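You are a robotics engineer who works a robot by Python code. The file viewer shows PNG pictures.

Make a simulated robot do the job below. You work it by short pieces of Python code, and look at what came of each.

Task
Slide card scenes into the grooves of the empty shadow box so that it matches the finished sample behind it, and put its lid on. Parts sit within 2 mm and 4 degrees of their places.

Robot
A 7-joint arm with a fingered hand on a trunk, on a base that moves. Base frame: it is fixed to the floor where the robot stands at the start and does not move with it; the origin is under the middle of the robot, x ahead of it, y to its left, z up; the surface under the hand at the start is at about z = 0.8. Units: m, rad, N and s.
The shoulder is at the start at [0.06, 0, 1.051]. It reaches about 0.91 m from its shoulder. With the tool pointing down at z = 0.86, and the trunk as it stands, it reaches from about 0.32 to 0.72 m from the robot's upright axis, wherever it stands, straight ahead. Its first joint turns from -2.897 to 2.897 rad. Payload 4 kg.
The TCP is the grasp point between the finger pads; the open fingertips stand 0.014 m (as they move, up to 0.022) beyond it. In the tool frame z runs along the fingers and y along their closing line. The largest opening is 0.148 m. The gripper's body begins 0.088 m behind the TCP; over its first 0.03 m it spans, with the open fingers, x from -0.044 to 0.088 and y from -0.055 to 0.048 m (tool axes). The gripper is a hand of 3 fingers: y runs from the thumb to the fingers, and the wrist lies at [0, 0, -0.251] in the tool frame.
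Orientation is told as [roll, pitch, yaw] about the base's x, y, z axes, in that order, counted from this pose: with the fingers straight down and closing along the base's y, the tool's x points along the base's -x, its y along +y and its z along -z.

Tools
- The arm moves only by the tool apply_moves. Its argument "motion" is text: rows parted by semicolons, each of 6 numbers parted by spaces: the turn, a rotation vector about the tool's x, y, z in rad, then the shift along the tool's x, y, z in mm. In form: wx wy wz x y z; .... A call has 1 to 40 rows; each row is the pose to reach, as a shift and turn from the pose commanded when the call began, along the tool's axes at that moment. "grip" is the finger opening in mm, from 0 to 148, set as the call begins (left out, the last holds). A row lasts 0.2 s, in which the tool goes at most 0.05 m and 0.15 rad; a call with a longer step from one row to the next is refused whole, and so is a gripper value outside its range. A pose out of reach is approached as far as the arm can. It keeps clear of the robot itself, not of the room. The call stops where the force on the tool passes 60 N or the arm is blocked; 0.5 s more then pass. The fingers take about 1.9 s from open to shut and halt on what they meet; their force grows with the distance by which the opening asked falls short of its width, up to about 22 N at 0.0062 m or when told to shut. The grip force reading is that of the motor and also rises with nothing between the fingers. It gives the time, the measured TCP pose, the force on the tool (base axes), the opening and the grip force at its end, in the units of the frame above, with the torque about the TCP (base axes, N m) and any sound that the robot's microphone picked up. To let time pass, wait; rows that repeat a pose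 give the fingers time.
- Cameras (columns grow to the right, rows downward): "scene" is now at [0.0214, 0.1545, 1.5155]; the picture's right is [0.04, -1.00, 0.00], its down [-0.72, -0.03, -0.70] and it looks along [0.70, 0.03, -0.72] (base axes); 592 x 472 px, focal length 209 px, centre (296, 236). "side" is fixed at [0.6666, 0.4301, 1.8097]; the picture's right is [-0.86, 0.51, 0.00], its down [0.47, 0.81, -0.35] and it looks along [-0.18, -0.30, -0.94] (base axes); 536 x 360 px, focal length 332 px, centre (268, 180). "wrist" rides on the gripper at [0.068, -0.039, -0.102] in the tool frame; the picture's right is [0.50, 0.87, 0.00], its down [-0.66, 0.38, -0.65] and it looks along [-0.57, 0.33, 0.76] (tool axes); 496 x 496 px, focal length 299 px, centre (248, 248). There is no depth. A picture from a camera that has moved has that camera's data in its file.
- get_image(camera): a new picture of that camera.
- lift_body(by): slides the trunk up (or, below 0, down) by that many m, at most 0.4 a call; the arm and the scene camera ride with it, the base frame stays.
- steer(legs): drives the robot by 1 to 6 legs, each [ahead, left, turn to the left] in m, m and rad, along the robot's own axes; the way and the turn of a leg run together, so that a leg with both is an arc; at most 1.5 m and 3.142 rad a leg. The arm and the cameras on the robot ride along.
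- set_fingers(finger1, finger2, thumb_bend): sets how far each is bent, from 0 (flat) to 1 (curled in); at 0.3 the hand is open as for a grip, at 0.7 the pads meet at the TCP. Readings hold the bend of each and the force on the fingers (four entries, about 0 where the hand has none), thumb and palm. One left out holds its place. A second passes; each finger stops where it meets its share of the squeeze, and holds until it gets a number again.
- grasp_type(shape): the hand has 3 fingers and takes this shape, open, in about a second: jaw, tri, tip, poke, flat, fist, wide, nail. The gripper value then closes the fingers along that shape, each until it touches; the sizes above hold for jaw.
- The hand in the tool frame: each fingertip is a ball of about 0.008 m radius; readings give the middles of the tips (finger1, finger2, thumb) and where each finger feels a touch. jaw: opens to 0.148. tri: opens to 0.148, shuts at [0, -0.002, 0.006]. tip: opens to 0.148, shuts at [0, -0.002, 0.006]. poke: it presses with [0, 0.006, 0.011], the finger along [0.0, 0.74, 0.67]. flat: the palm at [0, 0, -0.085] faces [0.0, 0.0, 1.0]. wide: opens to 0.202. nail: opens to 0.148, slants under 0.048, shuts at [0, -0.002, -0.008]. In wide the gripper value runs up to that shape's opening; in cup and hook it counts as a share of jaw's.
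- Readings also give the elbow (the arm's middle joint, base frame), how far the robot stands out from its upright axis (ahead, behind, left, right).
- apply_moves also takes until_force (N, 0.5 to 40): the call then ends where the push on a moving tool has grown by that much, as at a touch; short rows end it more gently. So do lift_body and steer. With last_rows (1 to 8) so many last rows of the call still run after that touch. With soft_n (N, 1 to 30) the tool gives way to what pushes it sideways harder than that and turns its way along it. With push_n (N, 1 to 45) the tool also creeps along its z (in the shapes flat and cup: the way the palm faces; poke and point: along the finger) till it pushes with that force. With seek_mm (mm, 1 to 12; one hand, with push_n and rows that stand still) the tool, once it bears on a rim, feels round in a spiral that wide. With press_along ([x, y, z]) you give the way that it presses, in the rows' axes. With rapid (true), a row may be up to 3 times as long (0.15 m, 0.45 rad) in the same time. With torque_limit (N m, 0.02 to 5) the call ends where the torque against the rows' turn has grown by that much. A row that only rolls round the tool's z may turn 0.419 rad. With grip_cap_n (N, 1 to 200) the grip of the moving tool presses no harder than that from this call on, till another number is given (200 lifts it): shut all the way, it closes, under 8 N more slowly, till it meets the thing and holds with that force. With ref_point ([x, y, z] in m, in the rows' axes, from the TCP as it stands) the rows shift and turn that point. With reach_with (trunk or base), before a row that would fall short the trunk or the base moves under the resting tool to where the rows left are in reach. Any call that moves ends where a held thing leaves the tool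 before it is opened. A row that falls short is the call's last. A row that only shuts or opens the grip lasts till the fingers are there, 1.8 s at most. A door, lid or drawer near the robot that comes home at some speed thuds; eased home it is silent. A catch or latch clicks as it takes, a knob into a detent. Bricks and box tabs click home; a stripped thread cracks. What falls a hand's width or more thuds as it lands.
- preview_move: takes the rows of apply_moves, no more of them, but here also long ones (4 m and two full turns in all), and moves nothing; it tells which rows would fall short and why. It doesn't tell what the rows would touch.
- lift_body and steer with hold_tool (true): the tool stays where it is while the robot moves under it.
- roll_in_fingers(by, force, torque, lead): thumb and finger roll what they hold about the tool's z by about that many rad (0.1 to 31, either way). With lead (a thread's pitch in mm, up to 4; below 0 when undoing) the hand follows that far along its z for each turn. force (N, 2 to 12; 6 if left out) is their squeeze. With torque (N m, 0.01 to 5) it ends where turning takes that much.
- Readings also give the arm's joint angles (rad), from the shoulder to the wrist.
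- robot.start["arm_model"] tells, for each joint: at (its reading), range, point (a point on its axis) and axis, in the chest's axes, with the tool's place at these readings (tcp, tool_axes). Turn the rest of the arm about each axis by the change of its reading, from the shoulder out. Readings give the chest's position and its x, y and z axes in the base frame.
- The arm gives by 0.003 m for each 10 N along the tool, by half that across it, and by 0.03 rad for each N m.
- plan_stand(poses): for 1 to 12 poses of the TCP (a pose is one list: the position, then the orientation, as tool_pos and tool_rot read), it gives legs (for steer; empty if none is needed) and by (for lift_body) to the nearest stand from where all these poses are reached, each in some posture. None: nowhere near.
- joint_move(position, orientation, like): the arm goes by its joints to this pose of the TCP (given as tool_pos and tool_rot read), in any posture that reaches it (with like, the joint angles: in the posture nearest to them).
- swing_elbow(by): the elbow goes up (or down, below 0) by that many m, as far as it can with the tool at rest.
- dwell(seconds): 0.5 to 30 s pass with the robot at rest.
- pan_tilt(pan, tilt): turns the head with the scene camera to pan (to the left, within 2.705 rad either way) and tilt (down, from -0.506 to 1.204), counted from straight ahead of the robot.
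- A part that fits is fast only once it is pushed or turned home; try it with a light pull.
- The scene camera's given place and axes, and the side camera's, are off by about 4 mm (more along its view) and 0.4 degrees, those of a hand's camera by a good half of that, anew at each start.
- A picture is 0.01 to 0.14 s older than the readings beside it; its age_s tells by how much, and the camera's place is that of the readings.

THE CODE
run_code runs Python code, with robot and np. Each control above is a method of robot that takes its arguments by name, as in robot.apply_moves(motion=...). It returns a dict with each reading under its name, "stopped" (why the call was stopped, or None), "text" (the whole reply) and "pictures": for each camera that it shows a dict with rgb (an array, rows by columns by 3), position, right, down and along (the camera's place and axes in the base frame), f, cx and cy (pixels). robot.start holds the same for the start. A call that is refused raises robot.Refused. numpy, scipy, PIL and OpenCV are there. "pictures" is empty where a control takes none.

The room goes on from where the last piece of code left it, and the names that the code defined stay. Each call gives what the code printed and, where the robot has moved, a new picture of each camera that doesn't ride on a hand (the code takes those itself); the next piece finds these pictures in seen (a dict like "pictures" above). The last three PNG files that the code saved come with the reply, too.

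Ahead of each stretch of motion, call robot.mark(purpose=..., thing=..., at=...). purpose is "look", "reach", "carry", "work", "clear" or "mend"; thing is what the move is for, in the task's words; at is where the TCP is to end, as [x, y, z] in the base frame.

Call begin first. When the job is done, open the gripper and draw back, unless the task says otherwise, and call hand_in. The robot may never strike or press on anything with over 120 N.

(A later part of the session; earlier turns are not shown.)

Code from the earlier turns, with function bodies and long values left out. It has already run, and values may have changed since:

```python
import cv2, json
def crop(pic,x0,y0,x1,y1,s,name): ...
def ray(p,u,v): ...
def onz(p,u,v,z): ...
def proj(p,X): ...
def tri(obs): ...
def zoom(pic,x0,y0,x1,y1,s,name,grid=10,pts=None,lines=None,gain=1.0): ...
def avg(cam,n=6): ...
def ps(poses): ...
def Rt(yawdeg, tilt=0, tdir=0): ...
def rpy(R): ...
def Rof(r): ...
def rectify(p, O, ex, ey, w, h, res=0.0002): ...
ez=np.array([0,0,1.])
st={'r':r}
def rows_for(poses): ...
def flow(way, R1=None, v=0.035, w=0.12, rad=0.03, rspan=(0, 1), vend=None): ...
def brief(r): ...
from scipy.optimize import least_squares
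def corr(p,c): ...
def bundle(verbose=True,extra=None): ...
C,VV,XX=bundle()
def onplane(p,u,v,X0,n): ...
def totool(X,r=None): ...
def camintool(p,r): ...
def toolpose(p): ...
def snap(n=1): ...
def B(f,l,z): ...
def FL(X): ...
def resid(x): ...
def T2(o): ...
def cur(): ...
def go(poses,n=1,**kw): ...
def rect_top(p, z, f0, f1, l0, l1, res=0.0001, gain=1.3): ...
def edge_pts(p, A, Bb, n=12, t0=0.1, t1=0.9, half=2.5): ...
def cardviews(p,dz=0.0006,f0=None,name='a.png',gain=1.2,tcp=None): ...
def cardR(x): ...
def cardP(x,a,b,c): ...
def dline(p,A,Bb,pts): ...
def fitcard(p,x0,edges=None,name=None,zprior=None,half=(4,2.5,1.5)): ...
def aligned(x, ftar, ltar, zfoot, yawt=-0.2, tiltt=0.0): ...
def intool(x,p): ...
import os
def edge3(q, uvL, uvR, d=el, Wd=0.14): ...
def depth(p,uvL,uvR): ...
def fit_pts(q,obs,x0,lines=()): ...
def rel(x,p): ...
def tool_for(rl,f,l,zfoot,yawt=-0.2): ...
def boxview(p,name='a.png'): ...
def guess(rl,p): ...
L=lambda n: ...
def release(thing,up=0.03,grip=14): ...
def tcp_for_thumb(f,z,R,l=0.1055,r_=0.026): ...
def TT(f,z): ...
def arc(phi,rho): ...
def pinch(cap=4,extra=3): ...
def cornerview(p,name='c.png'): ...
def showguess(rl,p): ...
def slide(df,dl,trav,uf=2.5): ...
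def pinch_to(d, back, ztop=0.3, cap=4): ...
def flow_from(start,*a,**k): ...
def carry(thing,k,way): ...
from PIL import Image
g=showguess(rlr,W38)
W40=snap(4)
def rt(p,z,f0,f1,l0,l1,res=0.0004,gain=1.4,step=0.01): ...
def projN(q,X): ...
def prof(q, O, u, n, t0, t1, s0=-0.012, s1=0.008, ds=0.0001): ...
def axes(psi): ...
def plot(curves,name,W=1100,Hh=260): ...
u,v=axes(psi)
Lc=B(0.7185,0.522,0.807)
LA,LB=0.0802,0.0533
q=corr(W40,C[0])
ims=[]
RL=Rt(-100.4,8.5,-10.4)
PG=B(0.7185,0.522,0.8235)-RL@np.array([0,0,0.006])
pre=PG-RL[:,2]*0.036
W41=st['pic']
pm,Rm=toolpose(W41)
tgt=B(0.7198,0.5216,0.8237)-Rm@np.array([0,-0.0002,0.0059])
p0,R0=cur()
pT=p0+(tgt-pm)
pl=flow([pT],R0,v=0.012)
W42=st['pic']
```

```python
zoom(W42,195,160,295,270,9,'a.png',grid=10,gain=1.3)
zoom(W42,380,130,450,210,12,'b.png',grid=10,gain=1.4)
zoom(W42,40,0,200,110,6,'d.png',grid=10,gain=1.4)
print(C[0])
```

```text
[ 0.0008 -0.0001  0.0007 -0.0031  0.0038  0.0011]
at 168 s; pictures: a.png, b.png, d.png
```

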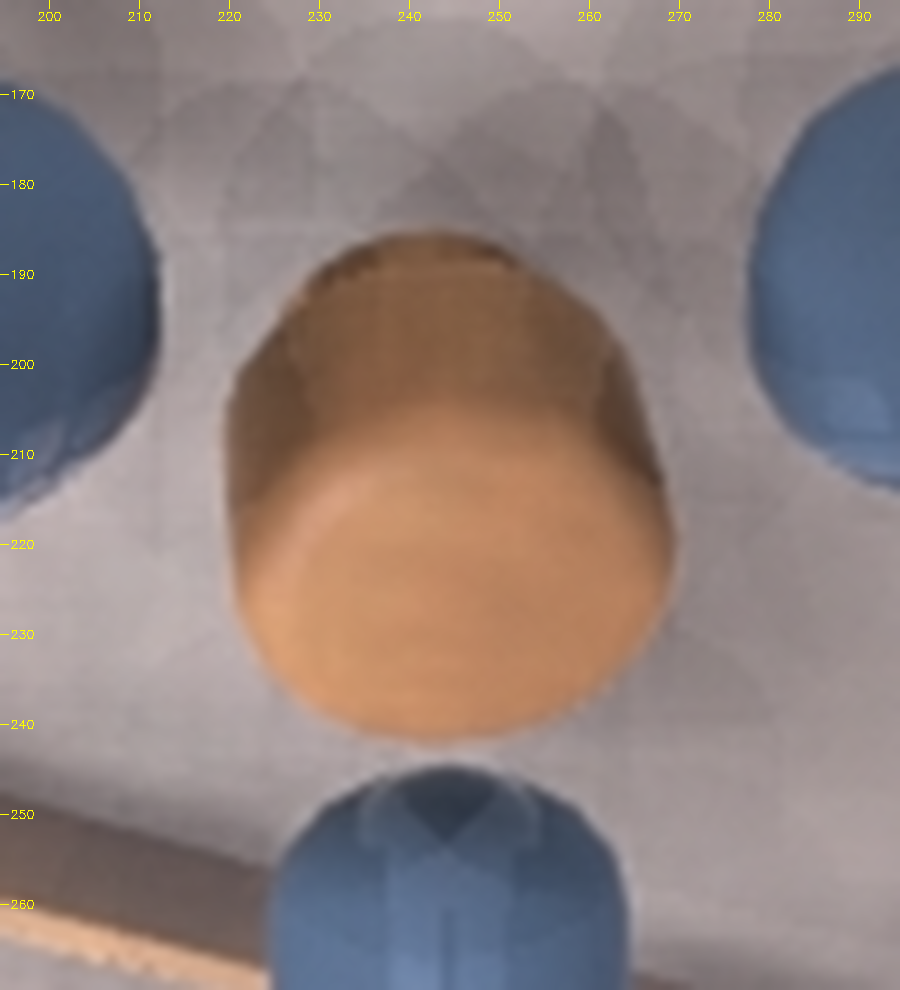

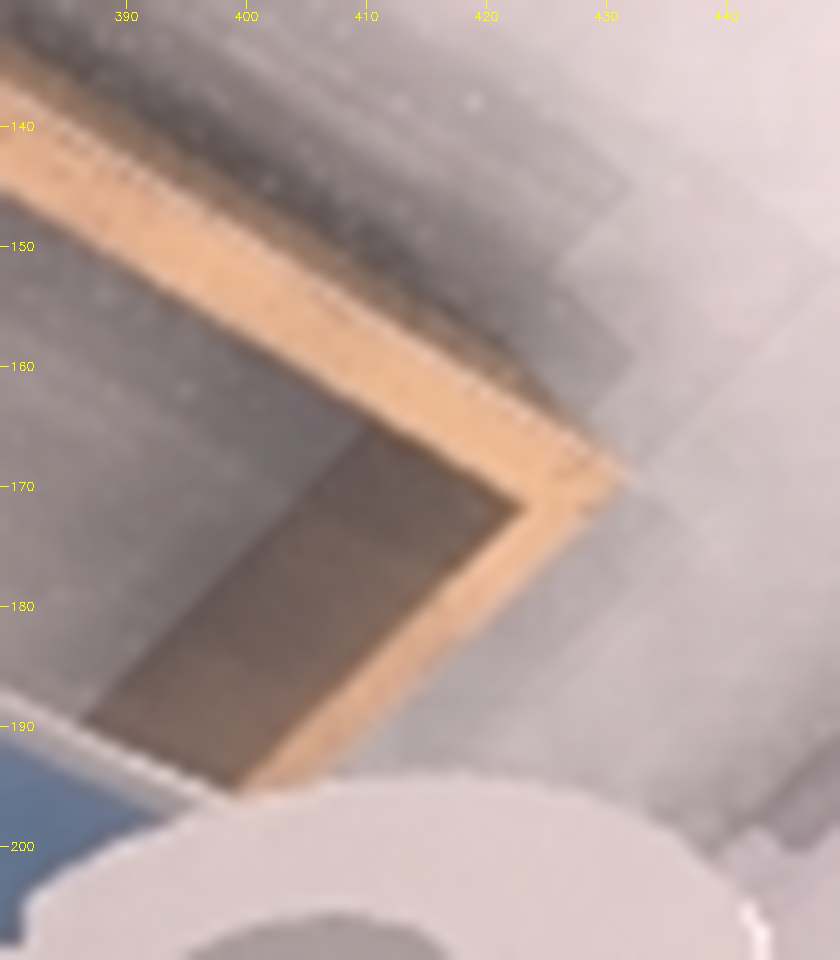

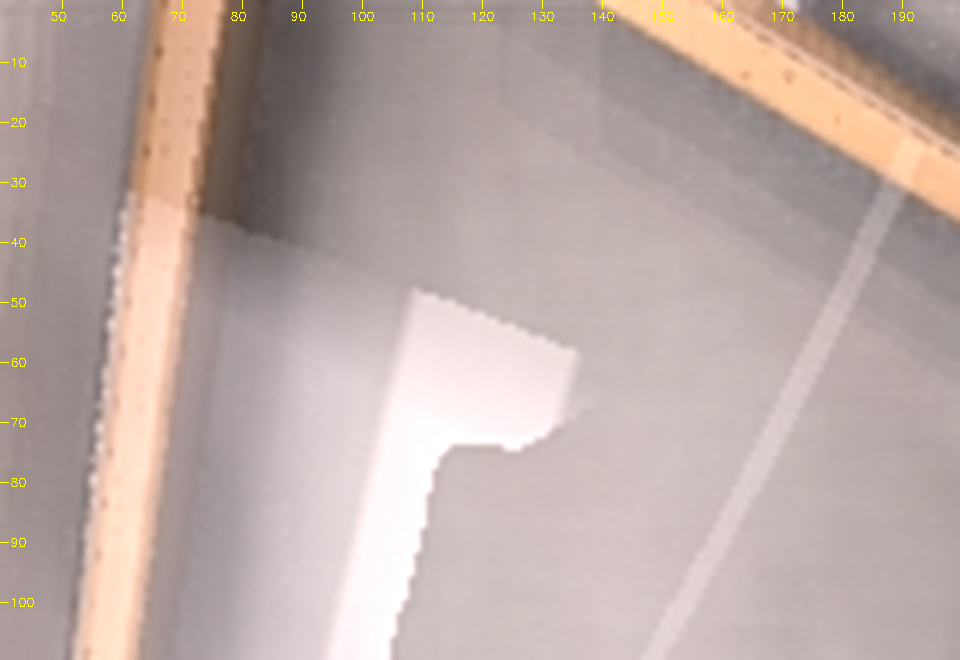

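```python
p0,R0=cur()
r=go([(p0+0.0004*ez,R0)]*6,grip=0,grip_cap_n=7,n=4);W43=st['pic']
zoom(W43,0,0,496,496,2,'w.png',grid=50)
Image.fromarray(rt(corr(W43,C[0]),0.807,0.62,0.82,0.45,0.595,res=0.0002)).save('a.png')
print(FL(toolpose(W43)[0]))
```

```text
{'t': 170.3, 'stopped': None, 'tool_pos': [0.803, 0.3833, 0.83], 'tool_rot': [0.149, -0.001, -1.748], 'ft_force': [0.0, -1.1, 1.2], 'moment': [0.03, 0.02, 0.02], 'grip_width': 0.0179, 'finger_force': 4.6, 'finger forces': [5.5, 4.5, 0.0, 0.0, 6.4, 0.1], 'fingertips': [[0.0153, 0.0091, 0.0061], [-0.0143, 0.0079, 0.006], [-0.0001, -0.0163, 0.0059]], 'joint angles': [-0.223, 1.375, -0.171, 0.59, 0.127, 1.042, 0.323]}
['mean force: [0.08, -0.26, 1.19]', 'touch: [[0.0103, 0.0061, 0.0059], [-0.0081, 0.0053, 0.0056], [0.0005, -0.012, 0.008]]', "joints allow a turn about the tool's z of: [2.793, -3.491]"]
cmd [0.7202 0.5214 0.831 ] meas [0.7206 0.5222 0.8309] [   8.4884   -0.1869 -100.1215]
[0.7206 0.5224 0.8318]
at 170 s; pictures: scene, side, w.png, a.png
```

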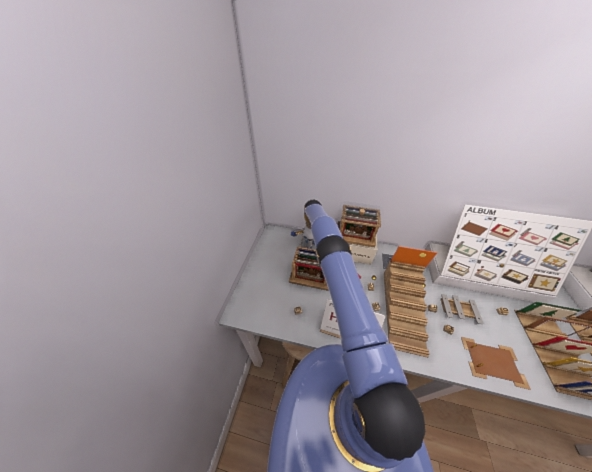

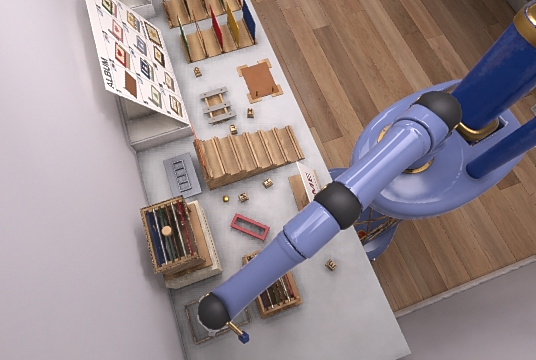

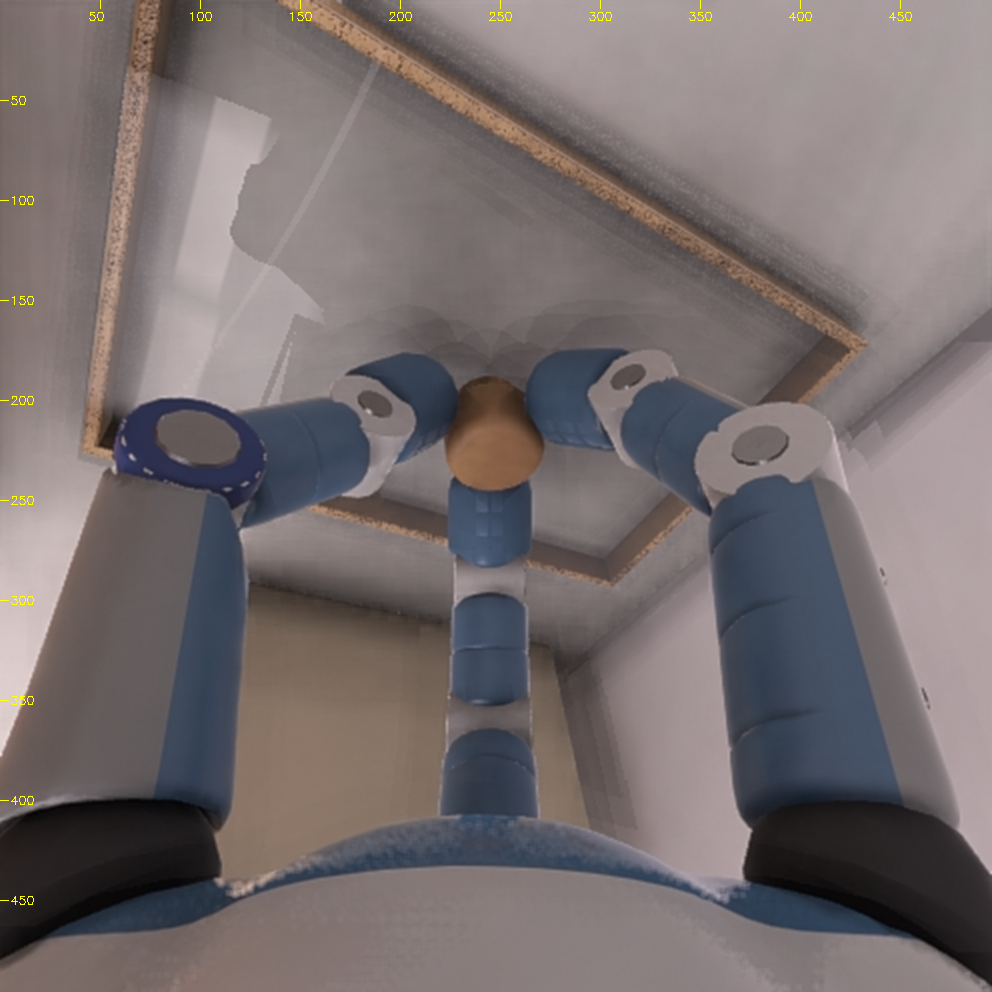

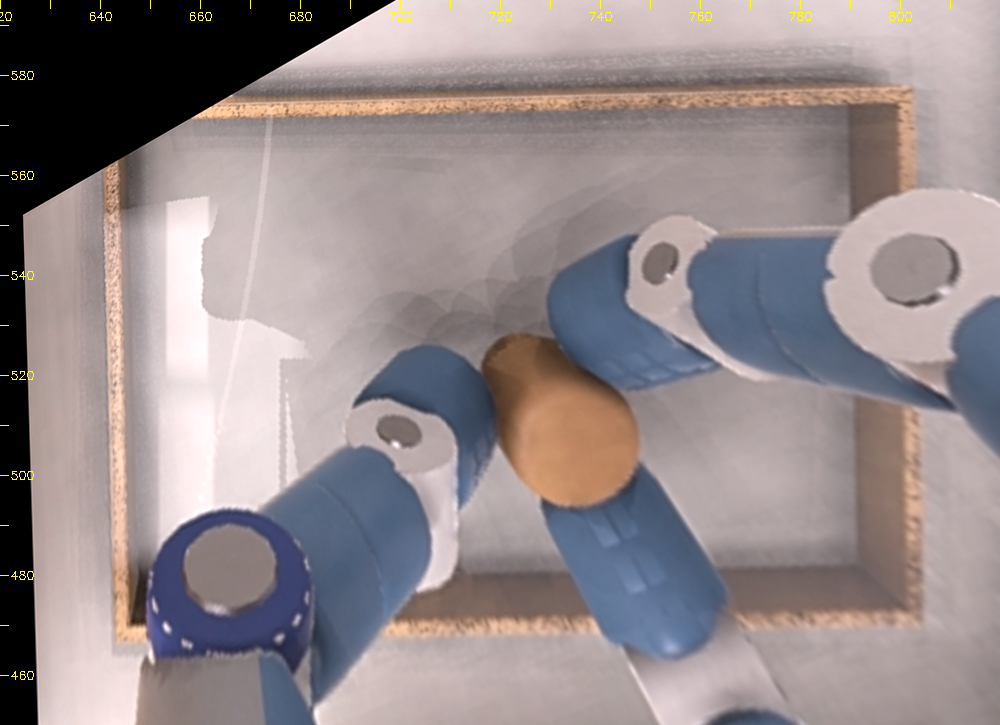

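```python
def lidR(x): return cardR(x)
def lidP(x,a,b,c=0.0): return B(*x[:3])+cardR(x)@np.array([a,b,c])
# sides: name,(point on outer edge as sign of a,b),along axis,outward normal,ranges along (m)
SEG=[('+b',[(-0.055,-0.04),(-0.04,-0.02),(-0.02,0.0),(0.0,0.02),(0.02,0.04),(0.04,0.058),(0.058,0.072)]),
     ('-a',[(0.025,0.036),(0.012,0.025),(0.0,0.012),(-0.012,0.0),(-0.026,-0.012),(-0.045,-0.03)]),
     ('+a',[(0.037,0.049),(-0.05,-0.038),(-0.038,-0.026),(-0.026,-0.014)]),
     ('-b',[(-0.024,-0.01),(-0.01,0.004),(0.004,0.018),(0.052,0.064),(0.064,0.076)])]
def side(x,nm,A,Bh):
    R=cardR(x);O=B(*x[:3]);s=1 if nm[0]=='+' else -1
    return (O+s*A*R[:,0],R[:,1],s*R[:,0]) if nm[1]=='a' else (O+s*Bh*R[:,1],R[:,0],s*R[:,1])
def lidprofs(p,x,A,Bh,name,seg=SEG,s0=-0.008,s1=0.005):
    q=corr(p,C[0]);cur_=[]
    for nm,rs in seg:
        O,a,n=side(x,nm,A,Bh);cs=[]
        for t in rs:
            S,c=prof(q,O,a,n,*t,s0=s0,s1=s1,ds=0.00005);cs.append((S,np.clip(c[:,0]-20,0,235)))
        cur_.append((nm,cs))
    plot(cur_,name)
xl=np.array([0.7229,0.5224,0.807,np.radians(1.4),0,0])
lidprofs(W43,xl,0.0803,0.0535,'a.png')
```

```text
at 170 s; pictures: a.png
```

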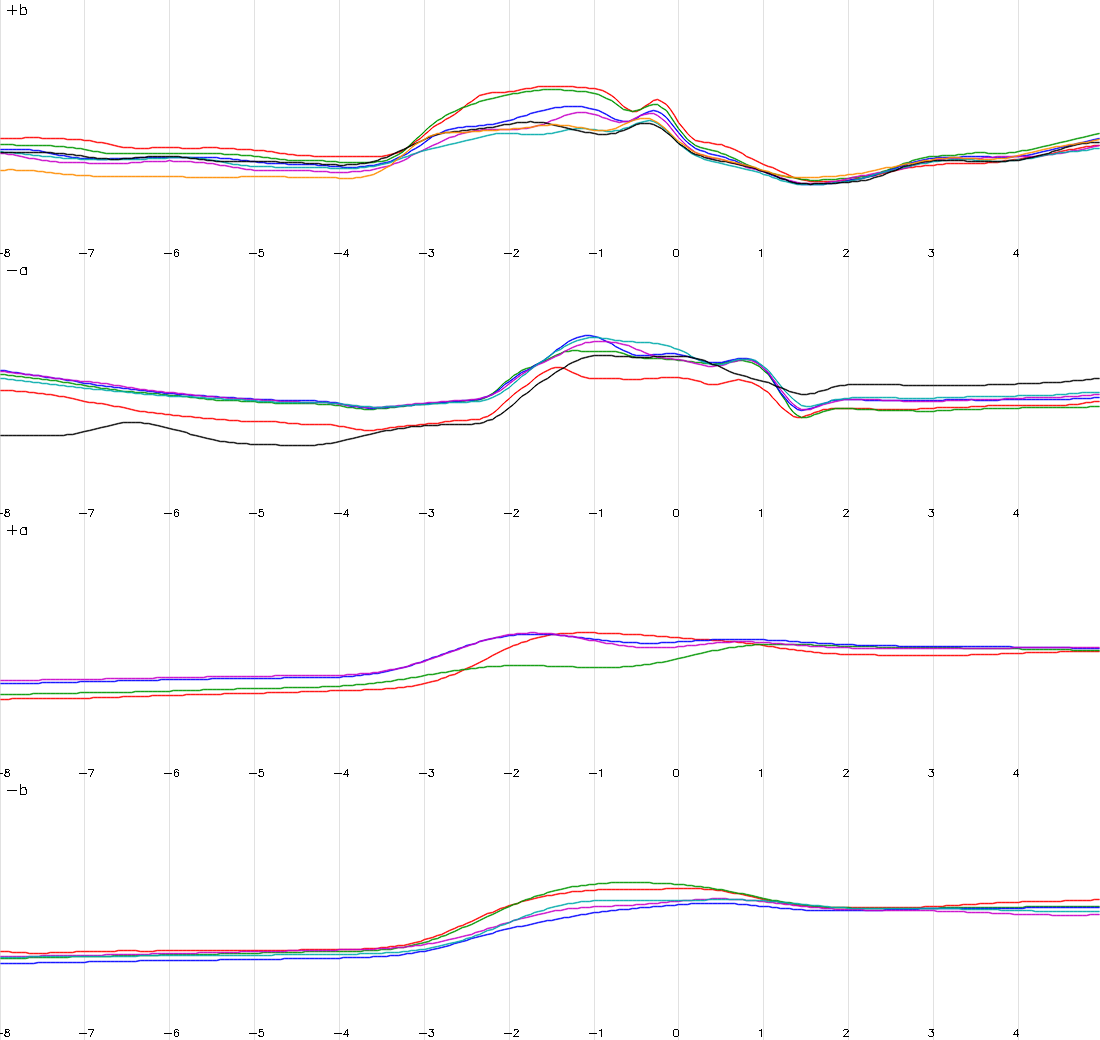

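```python
from scipy.ndimage import gaussian_filter1d
IA,IB=0.0777,0.0507
def edgeoff(q,O,a,n,t,sgn,half,ch=(1,0,0),sig=3):
    S,c=prof(q,O,a,n,*t,s0=-half-0.001,s1=half+0.001,ds=0.00005)
    y=gaussian_filter1d(c@np.array(ch,float),sig,order=1)*sgn;m=np.abs(S)<=half
    i=np.argmax(np.where(m,y,-1e9));w=np.clip(y-0.5*y[i],0,None)
    lo=i
    while lo>0 and w[lo-1]>0:lo-=1
    hi=i
    while hi<len(S)-1 and w[hi+1]>0:hi+=1
    return float((S[lo:hi+1]*w[lo:hi+1]).sum()/max(w[lo:hi+1].sum(),1e-9)),float(y[i])
def fitlid(p,x0,seg=SEG,halves=(0.0012,0.0008),prior=(.005,.005,.003,.05,.05,.05),verbose=True):
    q=corr(p,C[0]);x=np.array(x0,float)
    for hf in halves:
        obs=[]
        for nm,rs in seg:
            O,a,n=side(x,nm,IA,IB)
            for t in rs:
                s,g=edgeoff(q,O,a,n,t,1,hf);obs.append((nm,proj(q,O+a*np.mean(t)+n*s),g))
        def f(y):
            res=[]
            for nm,uv,g in obs:
                O,a,n=side(y,nm,IA,IB);res.append(dline(q,O-0.03*a,O+0.03*a,uv[None])[0]/0.25)
            return np.r_[res,(y-x0)/np.array(prior)]
        s=least_squares(f,x,loss='soft_l1',x_scale=[.001]*3+[.01]*3);x=s.x
    if verbose:
        print('lid',np.round(x[:3],4),np.round(np.degrees(x[3:]),2),'sd',np.round(np.sqrt(np.diag(np.linalg.inv(s.jac.T@s.jac)))*[1e3,1e3,1e3,57,57,57],2))
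        print('  res px',[(o[0],round(float(e*0.25),2)) for o,e in zip(obs,s.fun)])
    return x
x43=fitlid(W43,xl);x42=fitlid(W42,np.array([0.7207,0.5218,0.807,np.radians(1.4),0,0]),seg=SEG[:1]+[('-a',SEG[1][1][:5]),('+a',SEG[2][1]),('-b',SEG[3][1][:3]+SEG[3][1][3:])])
x41=fitlid(W41,np.array([0.7198,0.5216,0.807,np.radians(1.4),0,0]))
print(np.degrees(rpy(toolpose(W43)[1])))
```

```text
lid [0.7223 0.5223 0.8076] [1.21 0.03 0.23] sd [0.08 0.06 0.17 0.05 0.16 0.11]
  res px [('+b', -0.13), ('+b', 0.32), ('+b', 0.22), ('+b', -0.09), ('+b', -0.32), ('+b', 0.02), ('+b', 0.03), ('-a', 0.1), ('-a', 0.28), ('-a', -0.31), ('-a', -0.11), ('-a', -0.08), ('-a', 0.05), ('+a', -0.01), ('+a', -0.08), ('+a', 0.09), ('+a', 0.05), ('-b', -0.04), ('-b', 0.03), ('-b', -0.02), ('-b', -0.04), ('-b', 0.01)]
lid [0.7202 0.5213 0.8069] [ 1.35 -0.29  0.27] sd [0.09 0.05 0.17 0.05 0.18 0.12]
  res px [('+b', -0.01), ('+b', 0.02), ('+b', 0.02), ('+b', 0.02), ('+b', 0.01), ('+b', 0.03), ('+b', 0.03), ('-a', 0.08), ('-a', -0.0), ('-a', 0.05), ('-a', -0.05), ('-a', -0.24), ('+a', -0.06), ('+a', 0.13), ('+a', 0.06), ('+a', 0.1), ('-b', -0.01), ('-b', -0.04), ('-b', -0.03), ('-b', -0.09), ('-b', -0.14)]
lid [0.7191 0.5219 0.8081] [ 0.99 -0.22 -0.23] sd [0.15 0.11 0.35 0.11 0.4  0.27]
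  res px [('+b', 1.4), ('+b', 0.08), ('+b', -1.02), ('+b', -2.34), ('+b', -0.38), ('+b', -0.06), ('+b', 0.48), ('-a', 0.84), ('-a', -0.12), ('-a', -0.86), ('-a', -1.44), ('-a', 1.23), ('-a', 1.32), ('+a', 0.08), ('+a', -0.63), ('+a', -0.71), ('+a', 0.11), ('-b', 0.18), ('-b', 0.0), ('-b', -0.43), ('-b', 0.87), ('-b', 0.79)]
[   8.4884   -0.1869 -100.1215]
at 170 s; pictures: none, as the robot has not moved
```

```python
xs=x43.copy();xs[4:]=0;rlL=rel(xs,W43)
def lidtool(rl,f,l,z,yaw=-90.3):
    Rc=cardR([0,0,0,np.radians(yaw),0,0]);R=Rc@rl[1].T
    return B(f,l,z)-R@rl[0],R
BF,BL=0.5482,0.4912
pH,RH=lidtool(rlL,BF,BL,0.951);pE,_=lidtool(rlL,BF,BL,0.922)
print(FL(pH),np.degrees(rpy(RH)))
p0,R0=cur()
pre=[(p0+a*ez,R0) for a in (0.0015,0.005,0.011)]
way=[B(0.709,0.522,0.992),B(FL(pH)[0]+0.01,FL(pH)[1],0.988),pH]
pl=pre+flow_from(pre[-1],way,RH,v=0.02,w=0.11,rad=0.035,rspan=(0.40,0.97))
# clearance check of the lid's corners
for P,R in pl:
    cs=np.array([FL(P+R@(rlL[0]+rlL[1]@np.array([a*0.081,b*0.054,-0.010]))) for a in (1,-1) for b in (1,-1)])
    print(np.round(FL(P),3),'f %.3f..%.3f l %.3f..%.3f z %.3f'%(cs[:,0].min(),cs[:,0].max(),cs[:,1].min(),cs[:,1].max(),cs[:,2].min()))
print(len(pl),robot.preview_move(motion=rows_for(pl+[(pE,RH)]))['text'].split('\n')[0])
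```

```text
[0.5484 0.4929 0.9753] [  8.4884  -0.1869 168.3708]
[0.72  0.521 0.832] f 0.640..0.804 l 0.466..0.577 z 0.798
[0.72  0.521 0.836] f 0.640..0.804 l 0.466..0.577 z 0.802
[0.72  0.521 0.842] f 0.640..0.804 l 0.466..0.577 z 0.808
[0.72  0.521 0.846] f 0.640..0.803 l 0.466..0.577 z 0.811
[0.719 0.521 0.854] f 0.639..0.803 l 0.466..0.577 z 0.819
[0.718 0.522 0.865] f 0.638..0.802 l 0.466..0.577 z 0.831
[0.718 0.522 0.877] f 0.637..0.801 l 0.466..0.577 z 0.843
[0.717 0.522 0.889] f 0.637..0.800 l 0.466..0.577 z 0.854
[0.716 0.522 0.9  ] f 0.636..0.799 l 0.466..0.577 z 0.866
[0.715 0.522 0.912] f 0.635..0.799 l 0.466..0.577 z 0.878
[0.714 0.522 0.924] f 0.634..0.798 l 0.466..0.577 z 0.889
[0.713 0.522 0.936] f 0.633..0.797 l 0.466..0.577 z 0.901
[0.712 0.522 0.947] f 0.632..0.796 l 0.466..0.577 z 0.913
[0.711 0.522 0.959] f 0.631..0.795 l 0.467..0.577 z 0.924
[0.709 0.522 0.97 ] f 0.627..0.794 l 0.464..0.579 z 0.936
[0.703 0.521 0.981] f 0.617..0.794 l 0.454..0.586 z 0.946
[0.694 0.519 0.988] f 0.604..0.788 l 0.445..0.592 z 0.953
[0.683 0.517 0.991] f 0.590..0.780 l 0.437..0.596 z 0.956
[0.672 0.515 0.991] f 0.576..0.770 l 0.429..0.599 z 0.957
[0.66  0.513 0.991] f 0.564..0.759 l 0.422..0.601 z 0.956
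[0.649 0.51  0.99 ] f 0.553..0.747 l 0.416..0.602 z 0.956
[0.637 0.508 0.99 ] f 0.543..0.734 l 0.411..0.603 z 0.956
[0.626 0.506 0.99 ] f 0.534..0.719 l 0.407..0.602 z 0.955
[0.614 0.504 0.989] f 0.526..0.704 l 0.405..0.599 z 0.955
[0.603 0.501 0.989] f 0.520..0.687 l 0.403..0.596 z 0.955
[0.591 0.499 0.989] f 0.514..0.670 l 0.403..0.592 z 0.955
[0.58  0.497 0.988] f 0.509..0.651 l 0.404..0.587 z 0.954
[0.568 0.495 0.986] f 0.505..0.632 l 0.406..0.581 z 0.952
[0.557 0.494 0.983] f 0.502..0.613 l 0.410..0.574 z 0.948
[0.551 0.493 0.978] f 0.496..0.605 l 0.410..0.573 z 0.944
[0.548 0.493 0.975] f 0.494..0.603 l 0.410..0.572 z 0.941
31 every row is in reach
at 170 s; pictures: scene, side
```

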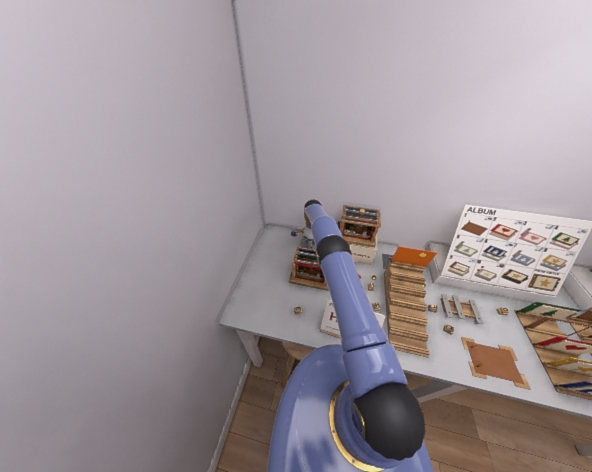

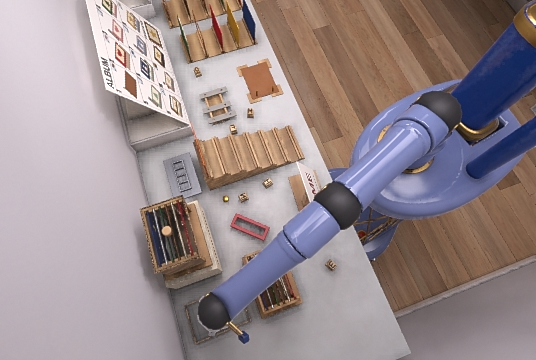

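```python
way=[B(0.709,0.524,0.992),B(0.615,0.526,0.991),pH]
pl=pre+flow_from(pre[-1],way,RH,v=0.02,w=0.12,rad=0.04,rspan=(0.43,0.98))
dmin=1
for P,R in pl:
    for a in (1,-1):
        for b in (1,-1):
            c=FL(P+R@(rlL[0]+rlL[1]@np.array([a*0.081,b*0.054,-0.010])))
            dmin=min(dmin,np.hypot(max(0.675-c[0],0),max(c[1]-0.41,0)))
pv=robot.preview_move(motion=rows_for(pl))['text'].split('\n')[0];print(len(pl),dmin,pv)
assert 'every row' in pv and dmin>0.025
robot.mark(purpose="carry",thing="lid",at=pE.tolist())
r=go(pl,n=4);W44=st['pic']
zoom(W44,0,0,496,496,2,'w.png',grid=50)
g=guess(rlL,W44);print(g[:3],np.degrees(g[3:]))
Image.fromarray(rt(corr(W44,C[0]),0.922,0.47,0.63,0.39,0.59,res=0.0002)).save('a.png')
```

```text
30 0.02179303413368255 every row is in reach
Traceback (most recent call last):
  File "code107", line 10, in <module>
    assert 'every row' in pv and dmin>0.025
           ^^^^^^^^^^^^^^^^^^^^^^^^^^^^^^^^
AssertionError
at 170 s; pictures: scene, side
```

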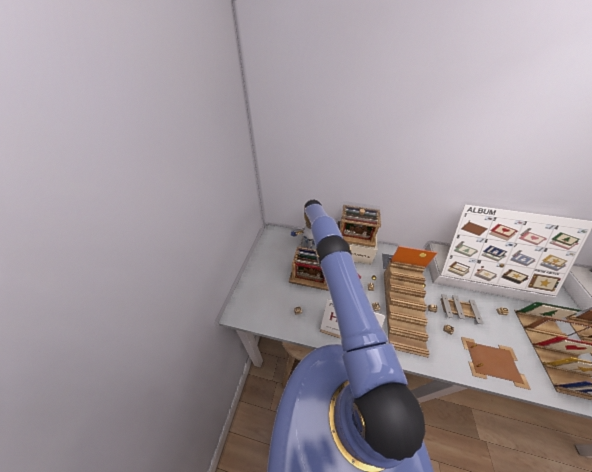

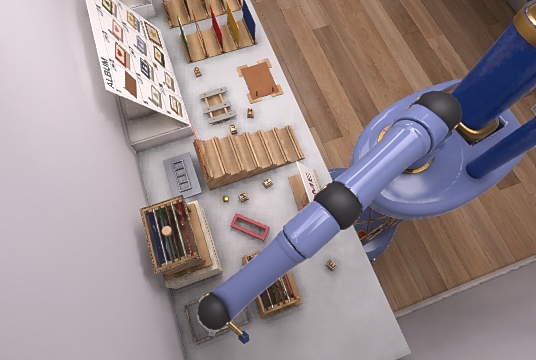

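```python
way=[B(0.709,0.530,0.992),B(0.62,0.537,0.991),pH]
pl=pre+flow_from(pre[-1],way,RH,v=0.02,w=0.12,rad=0.04,rspan=(0.44,0.98))
dmin=1
for P,R in pl:
    for a in (1,-1):
        for b in (1,-1):
            c=FL(P+R@(rlL[0]+rlL[1]@np.array([a*0.081,b*0.054,-0.010])))
            dmin=min(dmin,np.hypot(max(0.675-c[0],0),max(c[1]-0.41,0)))
pv=robot.preview_move(motion=rows_for(pl))['text'].split('\n')[0];print(len(pl),dmin,pv)
assert 'every row' in pv and dmin>0.025
robot.mark(purpose="carry",thing="lid",at=pE.tolist())
r=go(pl,n=4);W44=st['pic']
zoom(W44,0,0,496,496,2,'w.png',grid=50)
g=guess(rlL,W44);print(g[:3],np.degrees(g[3:]))
Image.fromarray(rt(corr(W44,C[0]),0.922,0.47,0.63,0.39,0.59,res=0.0002)).save('a.png')
```

```text
30 0.030730962454592208 every row is in reach
{'t': 176.7, 'stopped': None, 'tool_pos': [0.6294, 0.3876, 0.9746], 'tool_rot': [0.15, -0.007, 2.942], 'ft_force': [0.5, -0.1, -0.7], 'moment': [0.0, -0.02, -0.02], 'grip_width': 0.0175, 'finger_force': 6.9, 'finger forces': [7.7, 6.0, 0.0, 0.0, 6.2, 0.1], 'fingertips': [[0.0143, 0.009, 0.0054], [-0.0126, 0.0079, 0.0057], [0.0001, -0.0156, 0.005]], 'joint angles': [-0.661, 0.773, -0.593, 1.473, 0.304, 1.075, 1.81]}
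['touch: [[0.0099, 0.0074, 0.0061], [-0.0081, 0.0063, 0.0065], [0.0012, -0.0098, 0.0057]]', "joints allow a turn about the tool's z of: [1.571, -5.585]"]
cmd [0.5484 0.4929 0.9753] meas [0.5478 0.4947 0.975 ] [  8.5197  -0.4389 168.6643]
[0.5463 0.4928 0.9512] [-90.0063  -0.0272  -0.2525]
at 177 s; pictures: scene, side, w.png, a.png
```

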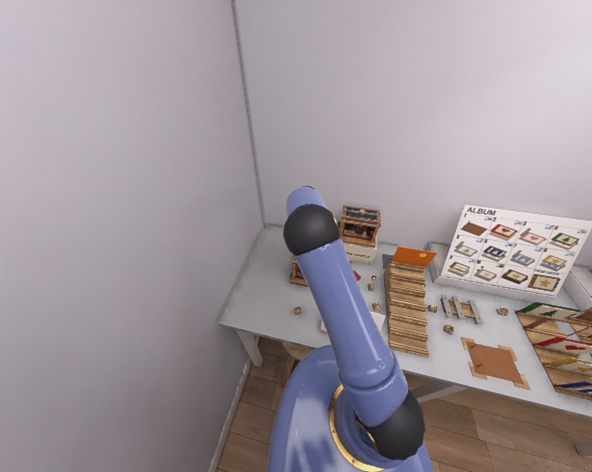

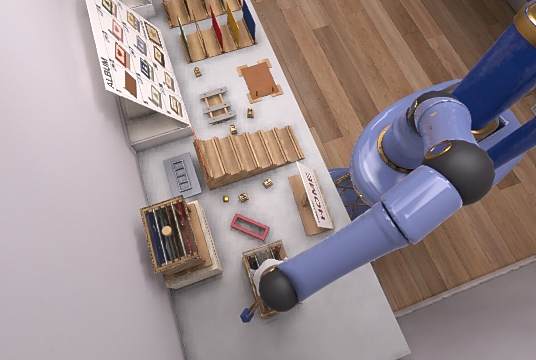

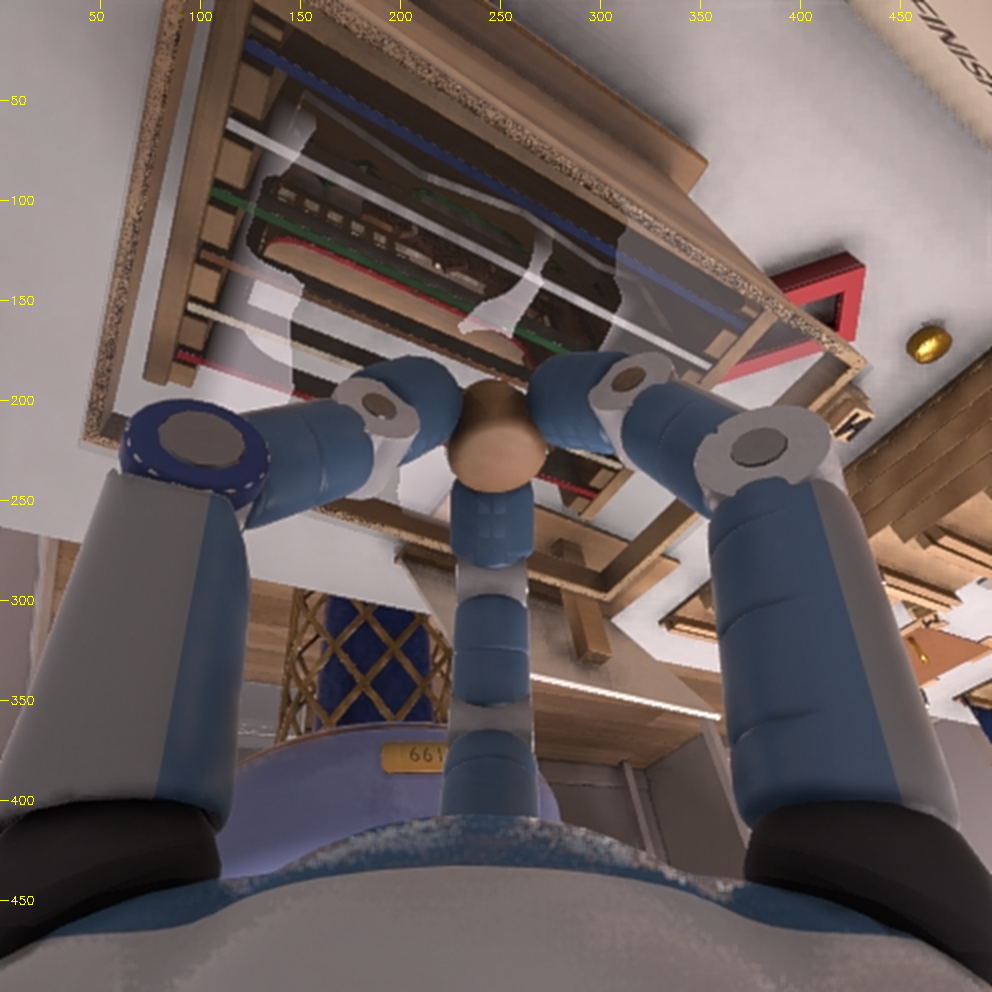

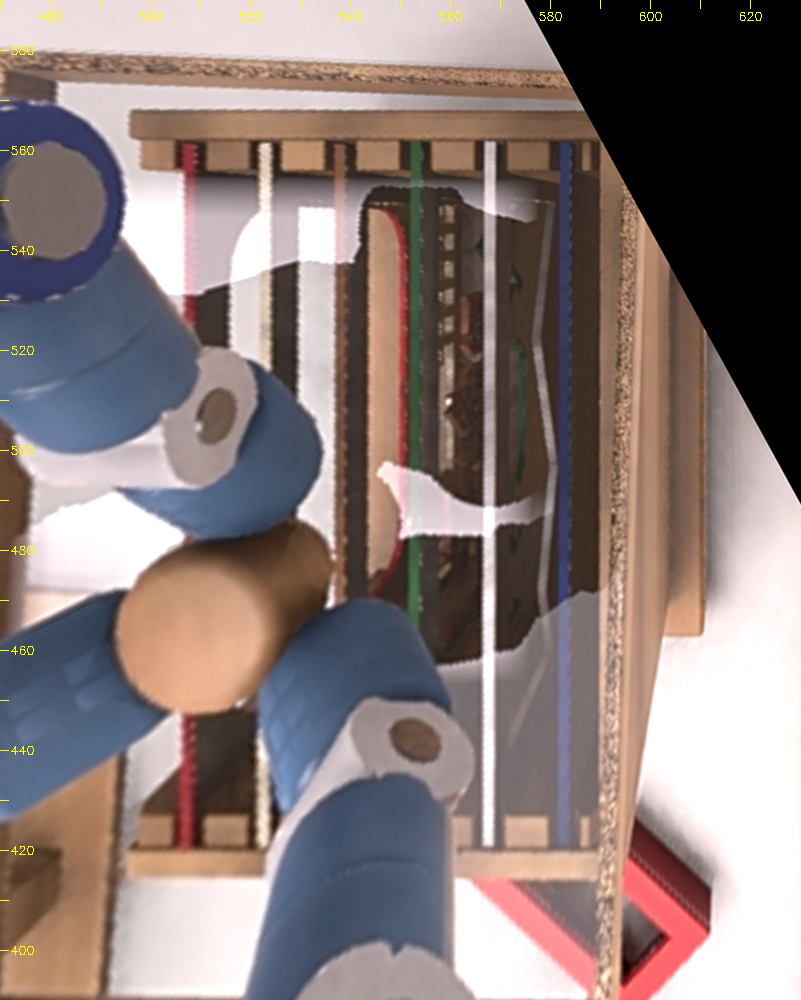

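```python
for i,(x0,y0) in enumerate([(30,185),(400,150),(275,265),(70,0),(130,0),(150,235)]):
    zoom(W44,x0,y0,x0+50,y0+50,8,'t%d.png'%i,grid=10,gain=1.4)
ims=[L('t%d.png'%i) for i in range(6)]
Image.fromarray(np.vstack([np.hstack(ims[:3]),np.hstack(ims[3:])])).save('a.png')
for i in range(6):os.remove('t%d.png'%i)
```

```text
at 177 s; pictures: a.png
```

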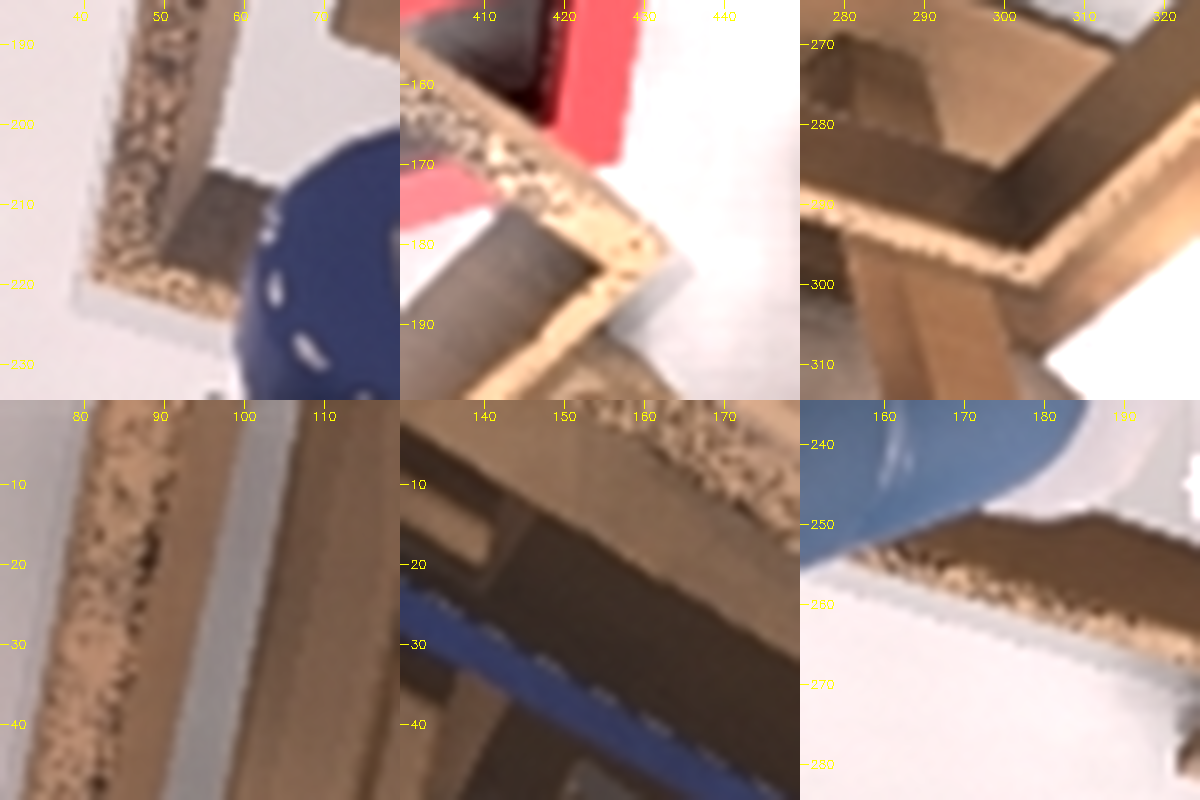

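```python
TK,SK=0.003,0.0093
def fitlid_pts(p,x0,pts,lines):
    q=corr(p,C[0])
    def f(x):
        res=[(proj(q,lidP(x,*a))-np.array(uv))/0.5 for a,uv in pts]
        for a,b,uvs in lines:res.append(dline(q,lidP(x,*a),lidP(x,*b),np.array(uvs,float))/0.5)
        return np.concatenate(res)
    s=least_squares(f,np.array(x0,float),x_scale=[.001]*3+[.01]*3);x=s.x
    print('lid',np.round(x[:3],4),np.round(np.degrees(x[3:]),2),'sd',np.round(np.sqrt(np.diag(np.linalg.inv(s.jac.T@s.jac)))*[1e3,1e3,1e3,57,57,57],2),np.round(s.fun*0.5,1))
    return x
OA,OB=IA+TK,IB+TK
x44=fitlid_pts(W44,g,[((-IA,-IB,0),(49.3,217.3)),((-OA,-OB,0),(40.5,219.2)),((-IA,-IB,-SK),(55.8,205.7)),((IA,IB,0),(424.8,183.0)),((OA,OB,0),(433.3,181.5)),((IA,-IB,0),(302.8,296)),((OA,-OB,0),(304,300.3)),((IA,-IB,-SK),(299.7,285.5))],
 [((-OA,-OB,0),(-OA,OB,0),[(81,0),(72.3,49)]),((-IA,-IB,0),(-IA,IB,0),[(92,0),(82.5,49)]),((-IA,-IB,-SK),(-IA,IB,-SK),[(99.2,0),(89.8,49)]),((-IA,IB,0),(IA,IB,0),[(152,0),(179.5,18.5)])])
def lidlines(x):
    out=[]
    for a,b,c in ((IA,IB,0),(OA,OB,0),(IA,IB,-SK)):
        cs=[lidP(x,sa*a,sb*b,c) for sa,sb in ((1,1),(1,-1),(-1,-1),(-1,1))]
        out+=[(cs[i],cs[(i+1)%4]) for i in range(4)]
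    return out
zoom(corr(W44,C[0]),20,0,450,320,3,'a.png',grid=50,lines=lidlines(x44),gain=1.3)
# box edges
q=corr(W44,C[0]);cur_=[]
ub,vb=axes(np.radians(-0.3));Ob=B(0.5453,0.4911,0.922)
for title,O,a,n,ts in [('left outer',Ob+0.0762*vb,ub,vb,[(-0.045,-0.03),(-0.03,-0.01),(-0.01,0.01),(0.01,0.03)]),('right outer',Ob-0.0762*vb,ub,-vb,[(-0.048,-0.04),(-0.04,-0.028),(0.022,0.03),(0.03,0.04)]),('back inner',Ob+0.0445*ub,vb,ub,[(-0.06,-0.04),(-0.04,-0.025),(0.01,0.03),(0.03,0.055)]),('white card',Ob+0.0223*ub,vb,ub,[(-0.062,-0.045),(-0.03,-0.015),(0.01,0.03),(0.03,0.05)])]:
    cs=[]
    for t in ts:
        S,c=prof(q,O,a,n,*t,s0=-0.008,s1=0.005,ds=0.00005);cs.append((S,np.clip(c[:,0]-20,0,235)))
    cur_.append((title,cs))
plot(cur_,'b.png')
```

```text
lid [0.5456 0.4916 0.9508] [-91.74  -2.13  -0.93] sd [0.08 0.08 0.16 0.06 0.14 0.16] [-0.5 -0.2  0.2  0.1 -0.  -0.1  0.5 -0.2  0.6 -0.9 -0.3  0.4 -0.9 -0.5 -0.3  0.4  0.2  0.4 -0.7 -0.3 -0.6  0.5 -0.4 -0.2]
at 177 s; pictures: a.png, b.png
```

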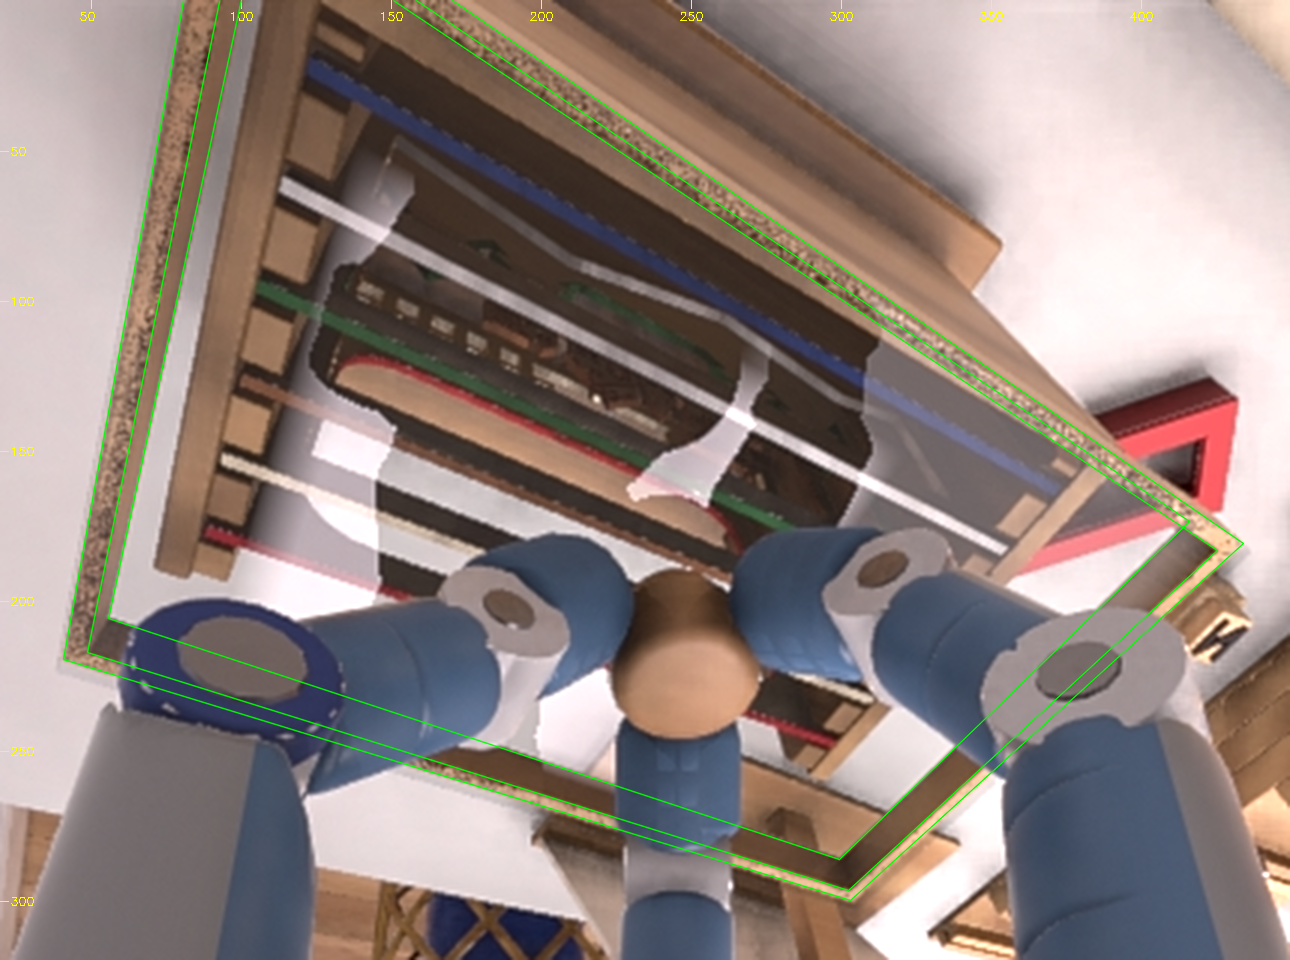

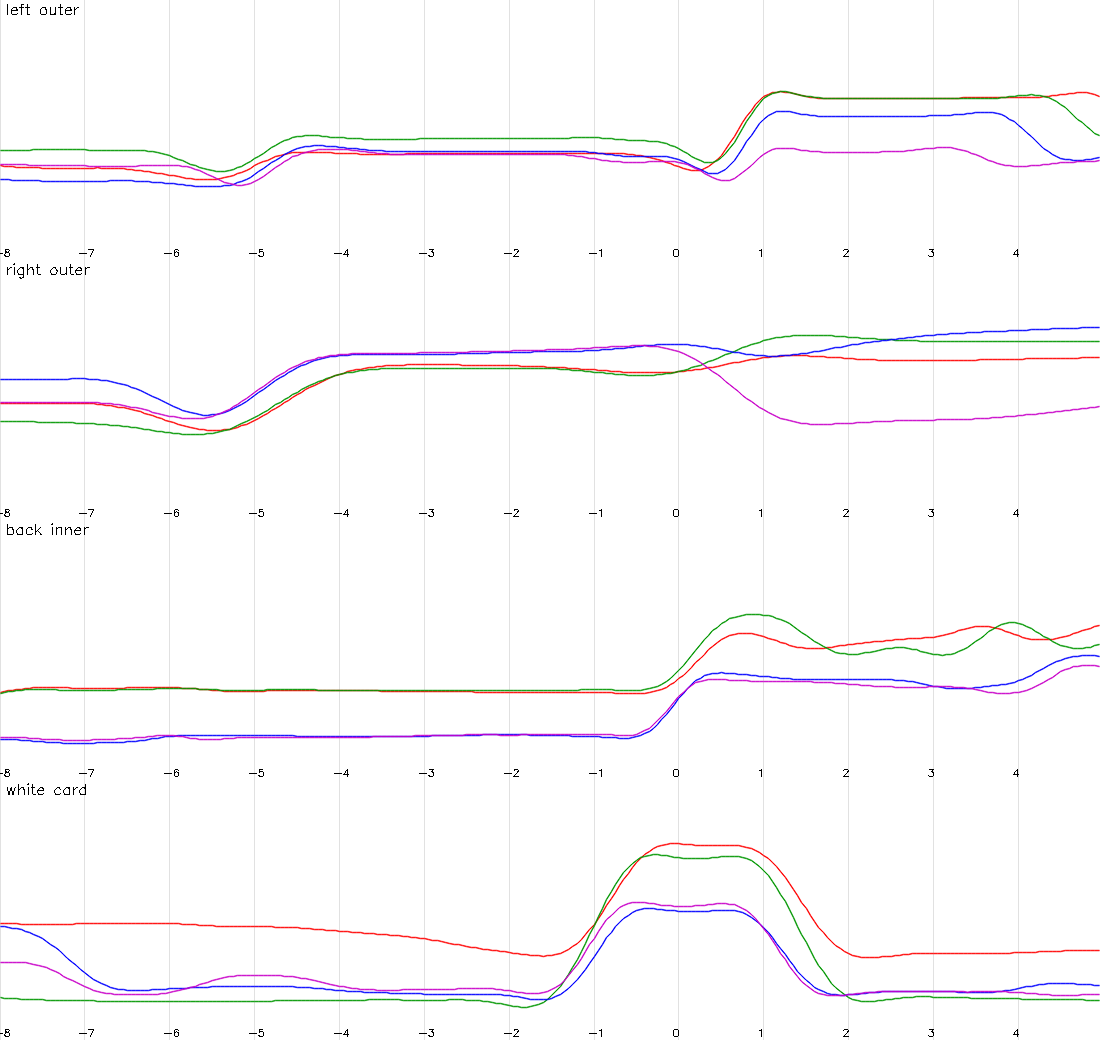

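```python
def lidaligned(x,f,l,z,yaw):
    p0,R0=cur();xt=np.array([f,l,z,np.radians(yaw),0,0]);dR=cardR(xt)@cardR(x).T
    return B(*xt[:3])+dR@(p0-B(*x[:3])),dR@R0
rl44=rel(x44,W44)
pT,RT=lidaligned(x44,0.5456,0.4914,0.9352,-90.15)
print(FL(pT),np.degrees(rpy(RT)))
pl=flow([pT],RT,v=0.007,w=0.02,rspan=(0,0.75))
print(len(pl),robot.preview_move(motion=rows_for(pl))['text'].split('\n')[0])
r=go(pl,n=4);W45=st['pic']
g=guess(rl44,W45);print(g[:3],np.degrees(g[3:]))
zoom(corr(W45,C[0]),20,0,450,320,3,'a.png',grid=50,lines=lidlines(g),gain=1.3)
def corners(p,name):
    for i,(x0,y0) in enumerate([(30,185),(400,150),(275,265),(70,0),(130,0),(150,235)]):
        zoom(p,x0,y0,x0+50,y0+50,8,'t%d.png'%i,grid=10,gain=1.4)
    ims=[L('t%d.png'%i) for i in range(6)]
    Image.fromarray(np.vstack([np.hstack(ims[:3]),np.hstack(ims[3:])])).save(name)
    for i in range(6):os.remove('t%d.png'%i)
corners(W45,'c.png')
Image.fromarray(rt(corr(W45,C[0]),0.9226,0.48,0.62,0.40,0.585,res=0.00016)).save('b.png')
```

```text
[0.5479 0.4918 0.9597] [  6.3656   0.7662 169.9682]
6 every row is in reach
{'t': 178.2, 'stopped': None, 'tool_pos': [0.6278, 0.3881, 0.9593], 'tool_rot': [0.112, 0.013, 2.969], 'ft_force': [0.1, -0.9, 0.4], 'moment': [0.0, 0.03, 0.0], 'grip_width': 0.0176, 'finger_force': 6.4, 'finger forces': [7.8, 6.4, 0.1, 0.1, 6.0, 0.1], 'fingertips': [[0.0144, 0.0097, 0.0055], [-0.0142, 0.0076, 0.0053], [-0.0002, -0.0153, 0.0053]], 'joint angles': [-0.646, 0.763, -0.569, 1.534, 0.328, 0.986, 1.763]}
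['touch: [[0.0092, 0.0076, 0.0059], [-0.0084, 0.0055, 0.0053], [0.001, -0.0096, 0.0063]]', "joints allow a turn about the tool's z of: [1.745, -5.585]"]
cmd [0.5479 0.4918 0.9597] meas [0.5472 0.4951 0.9596] [  6.4032   0.7656 170.0161]
[0.5465 0.4931 0.9352] [-90.4048   0.0022   0.2404]
at 178 s; pictures: scene, side, a.png, c.png, b.png
```

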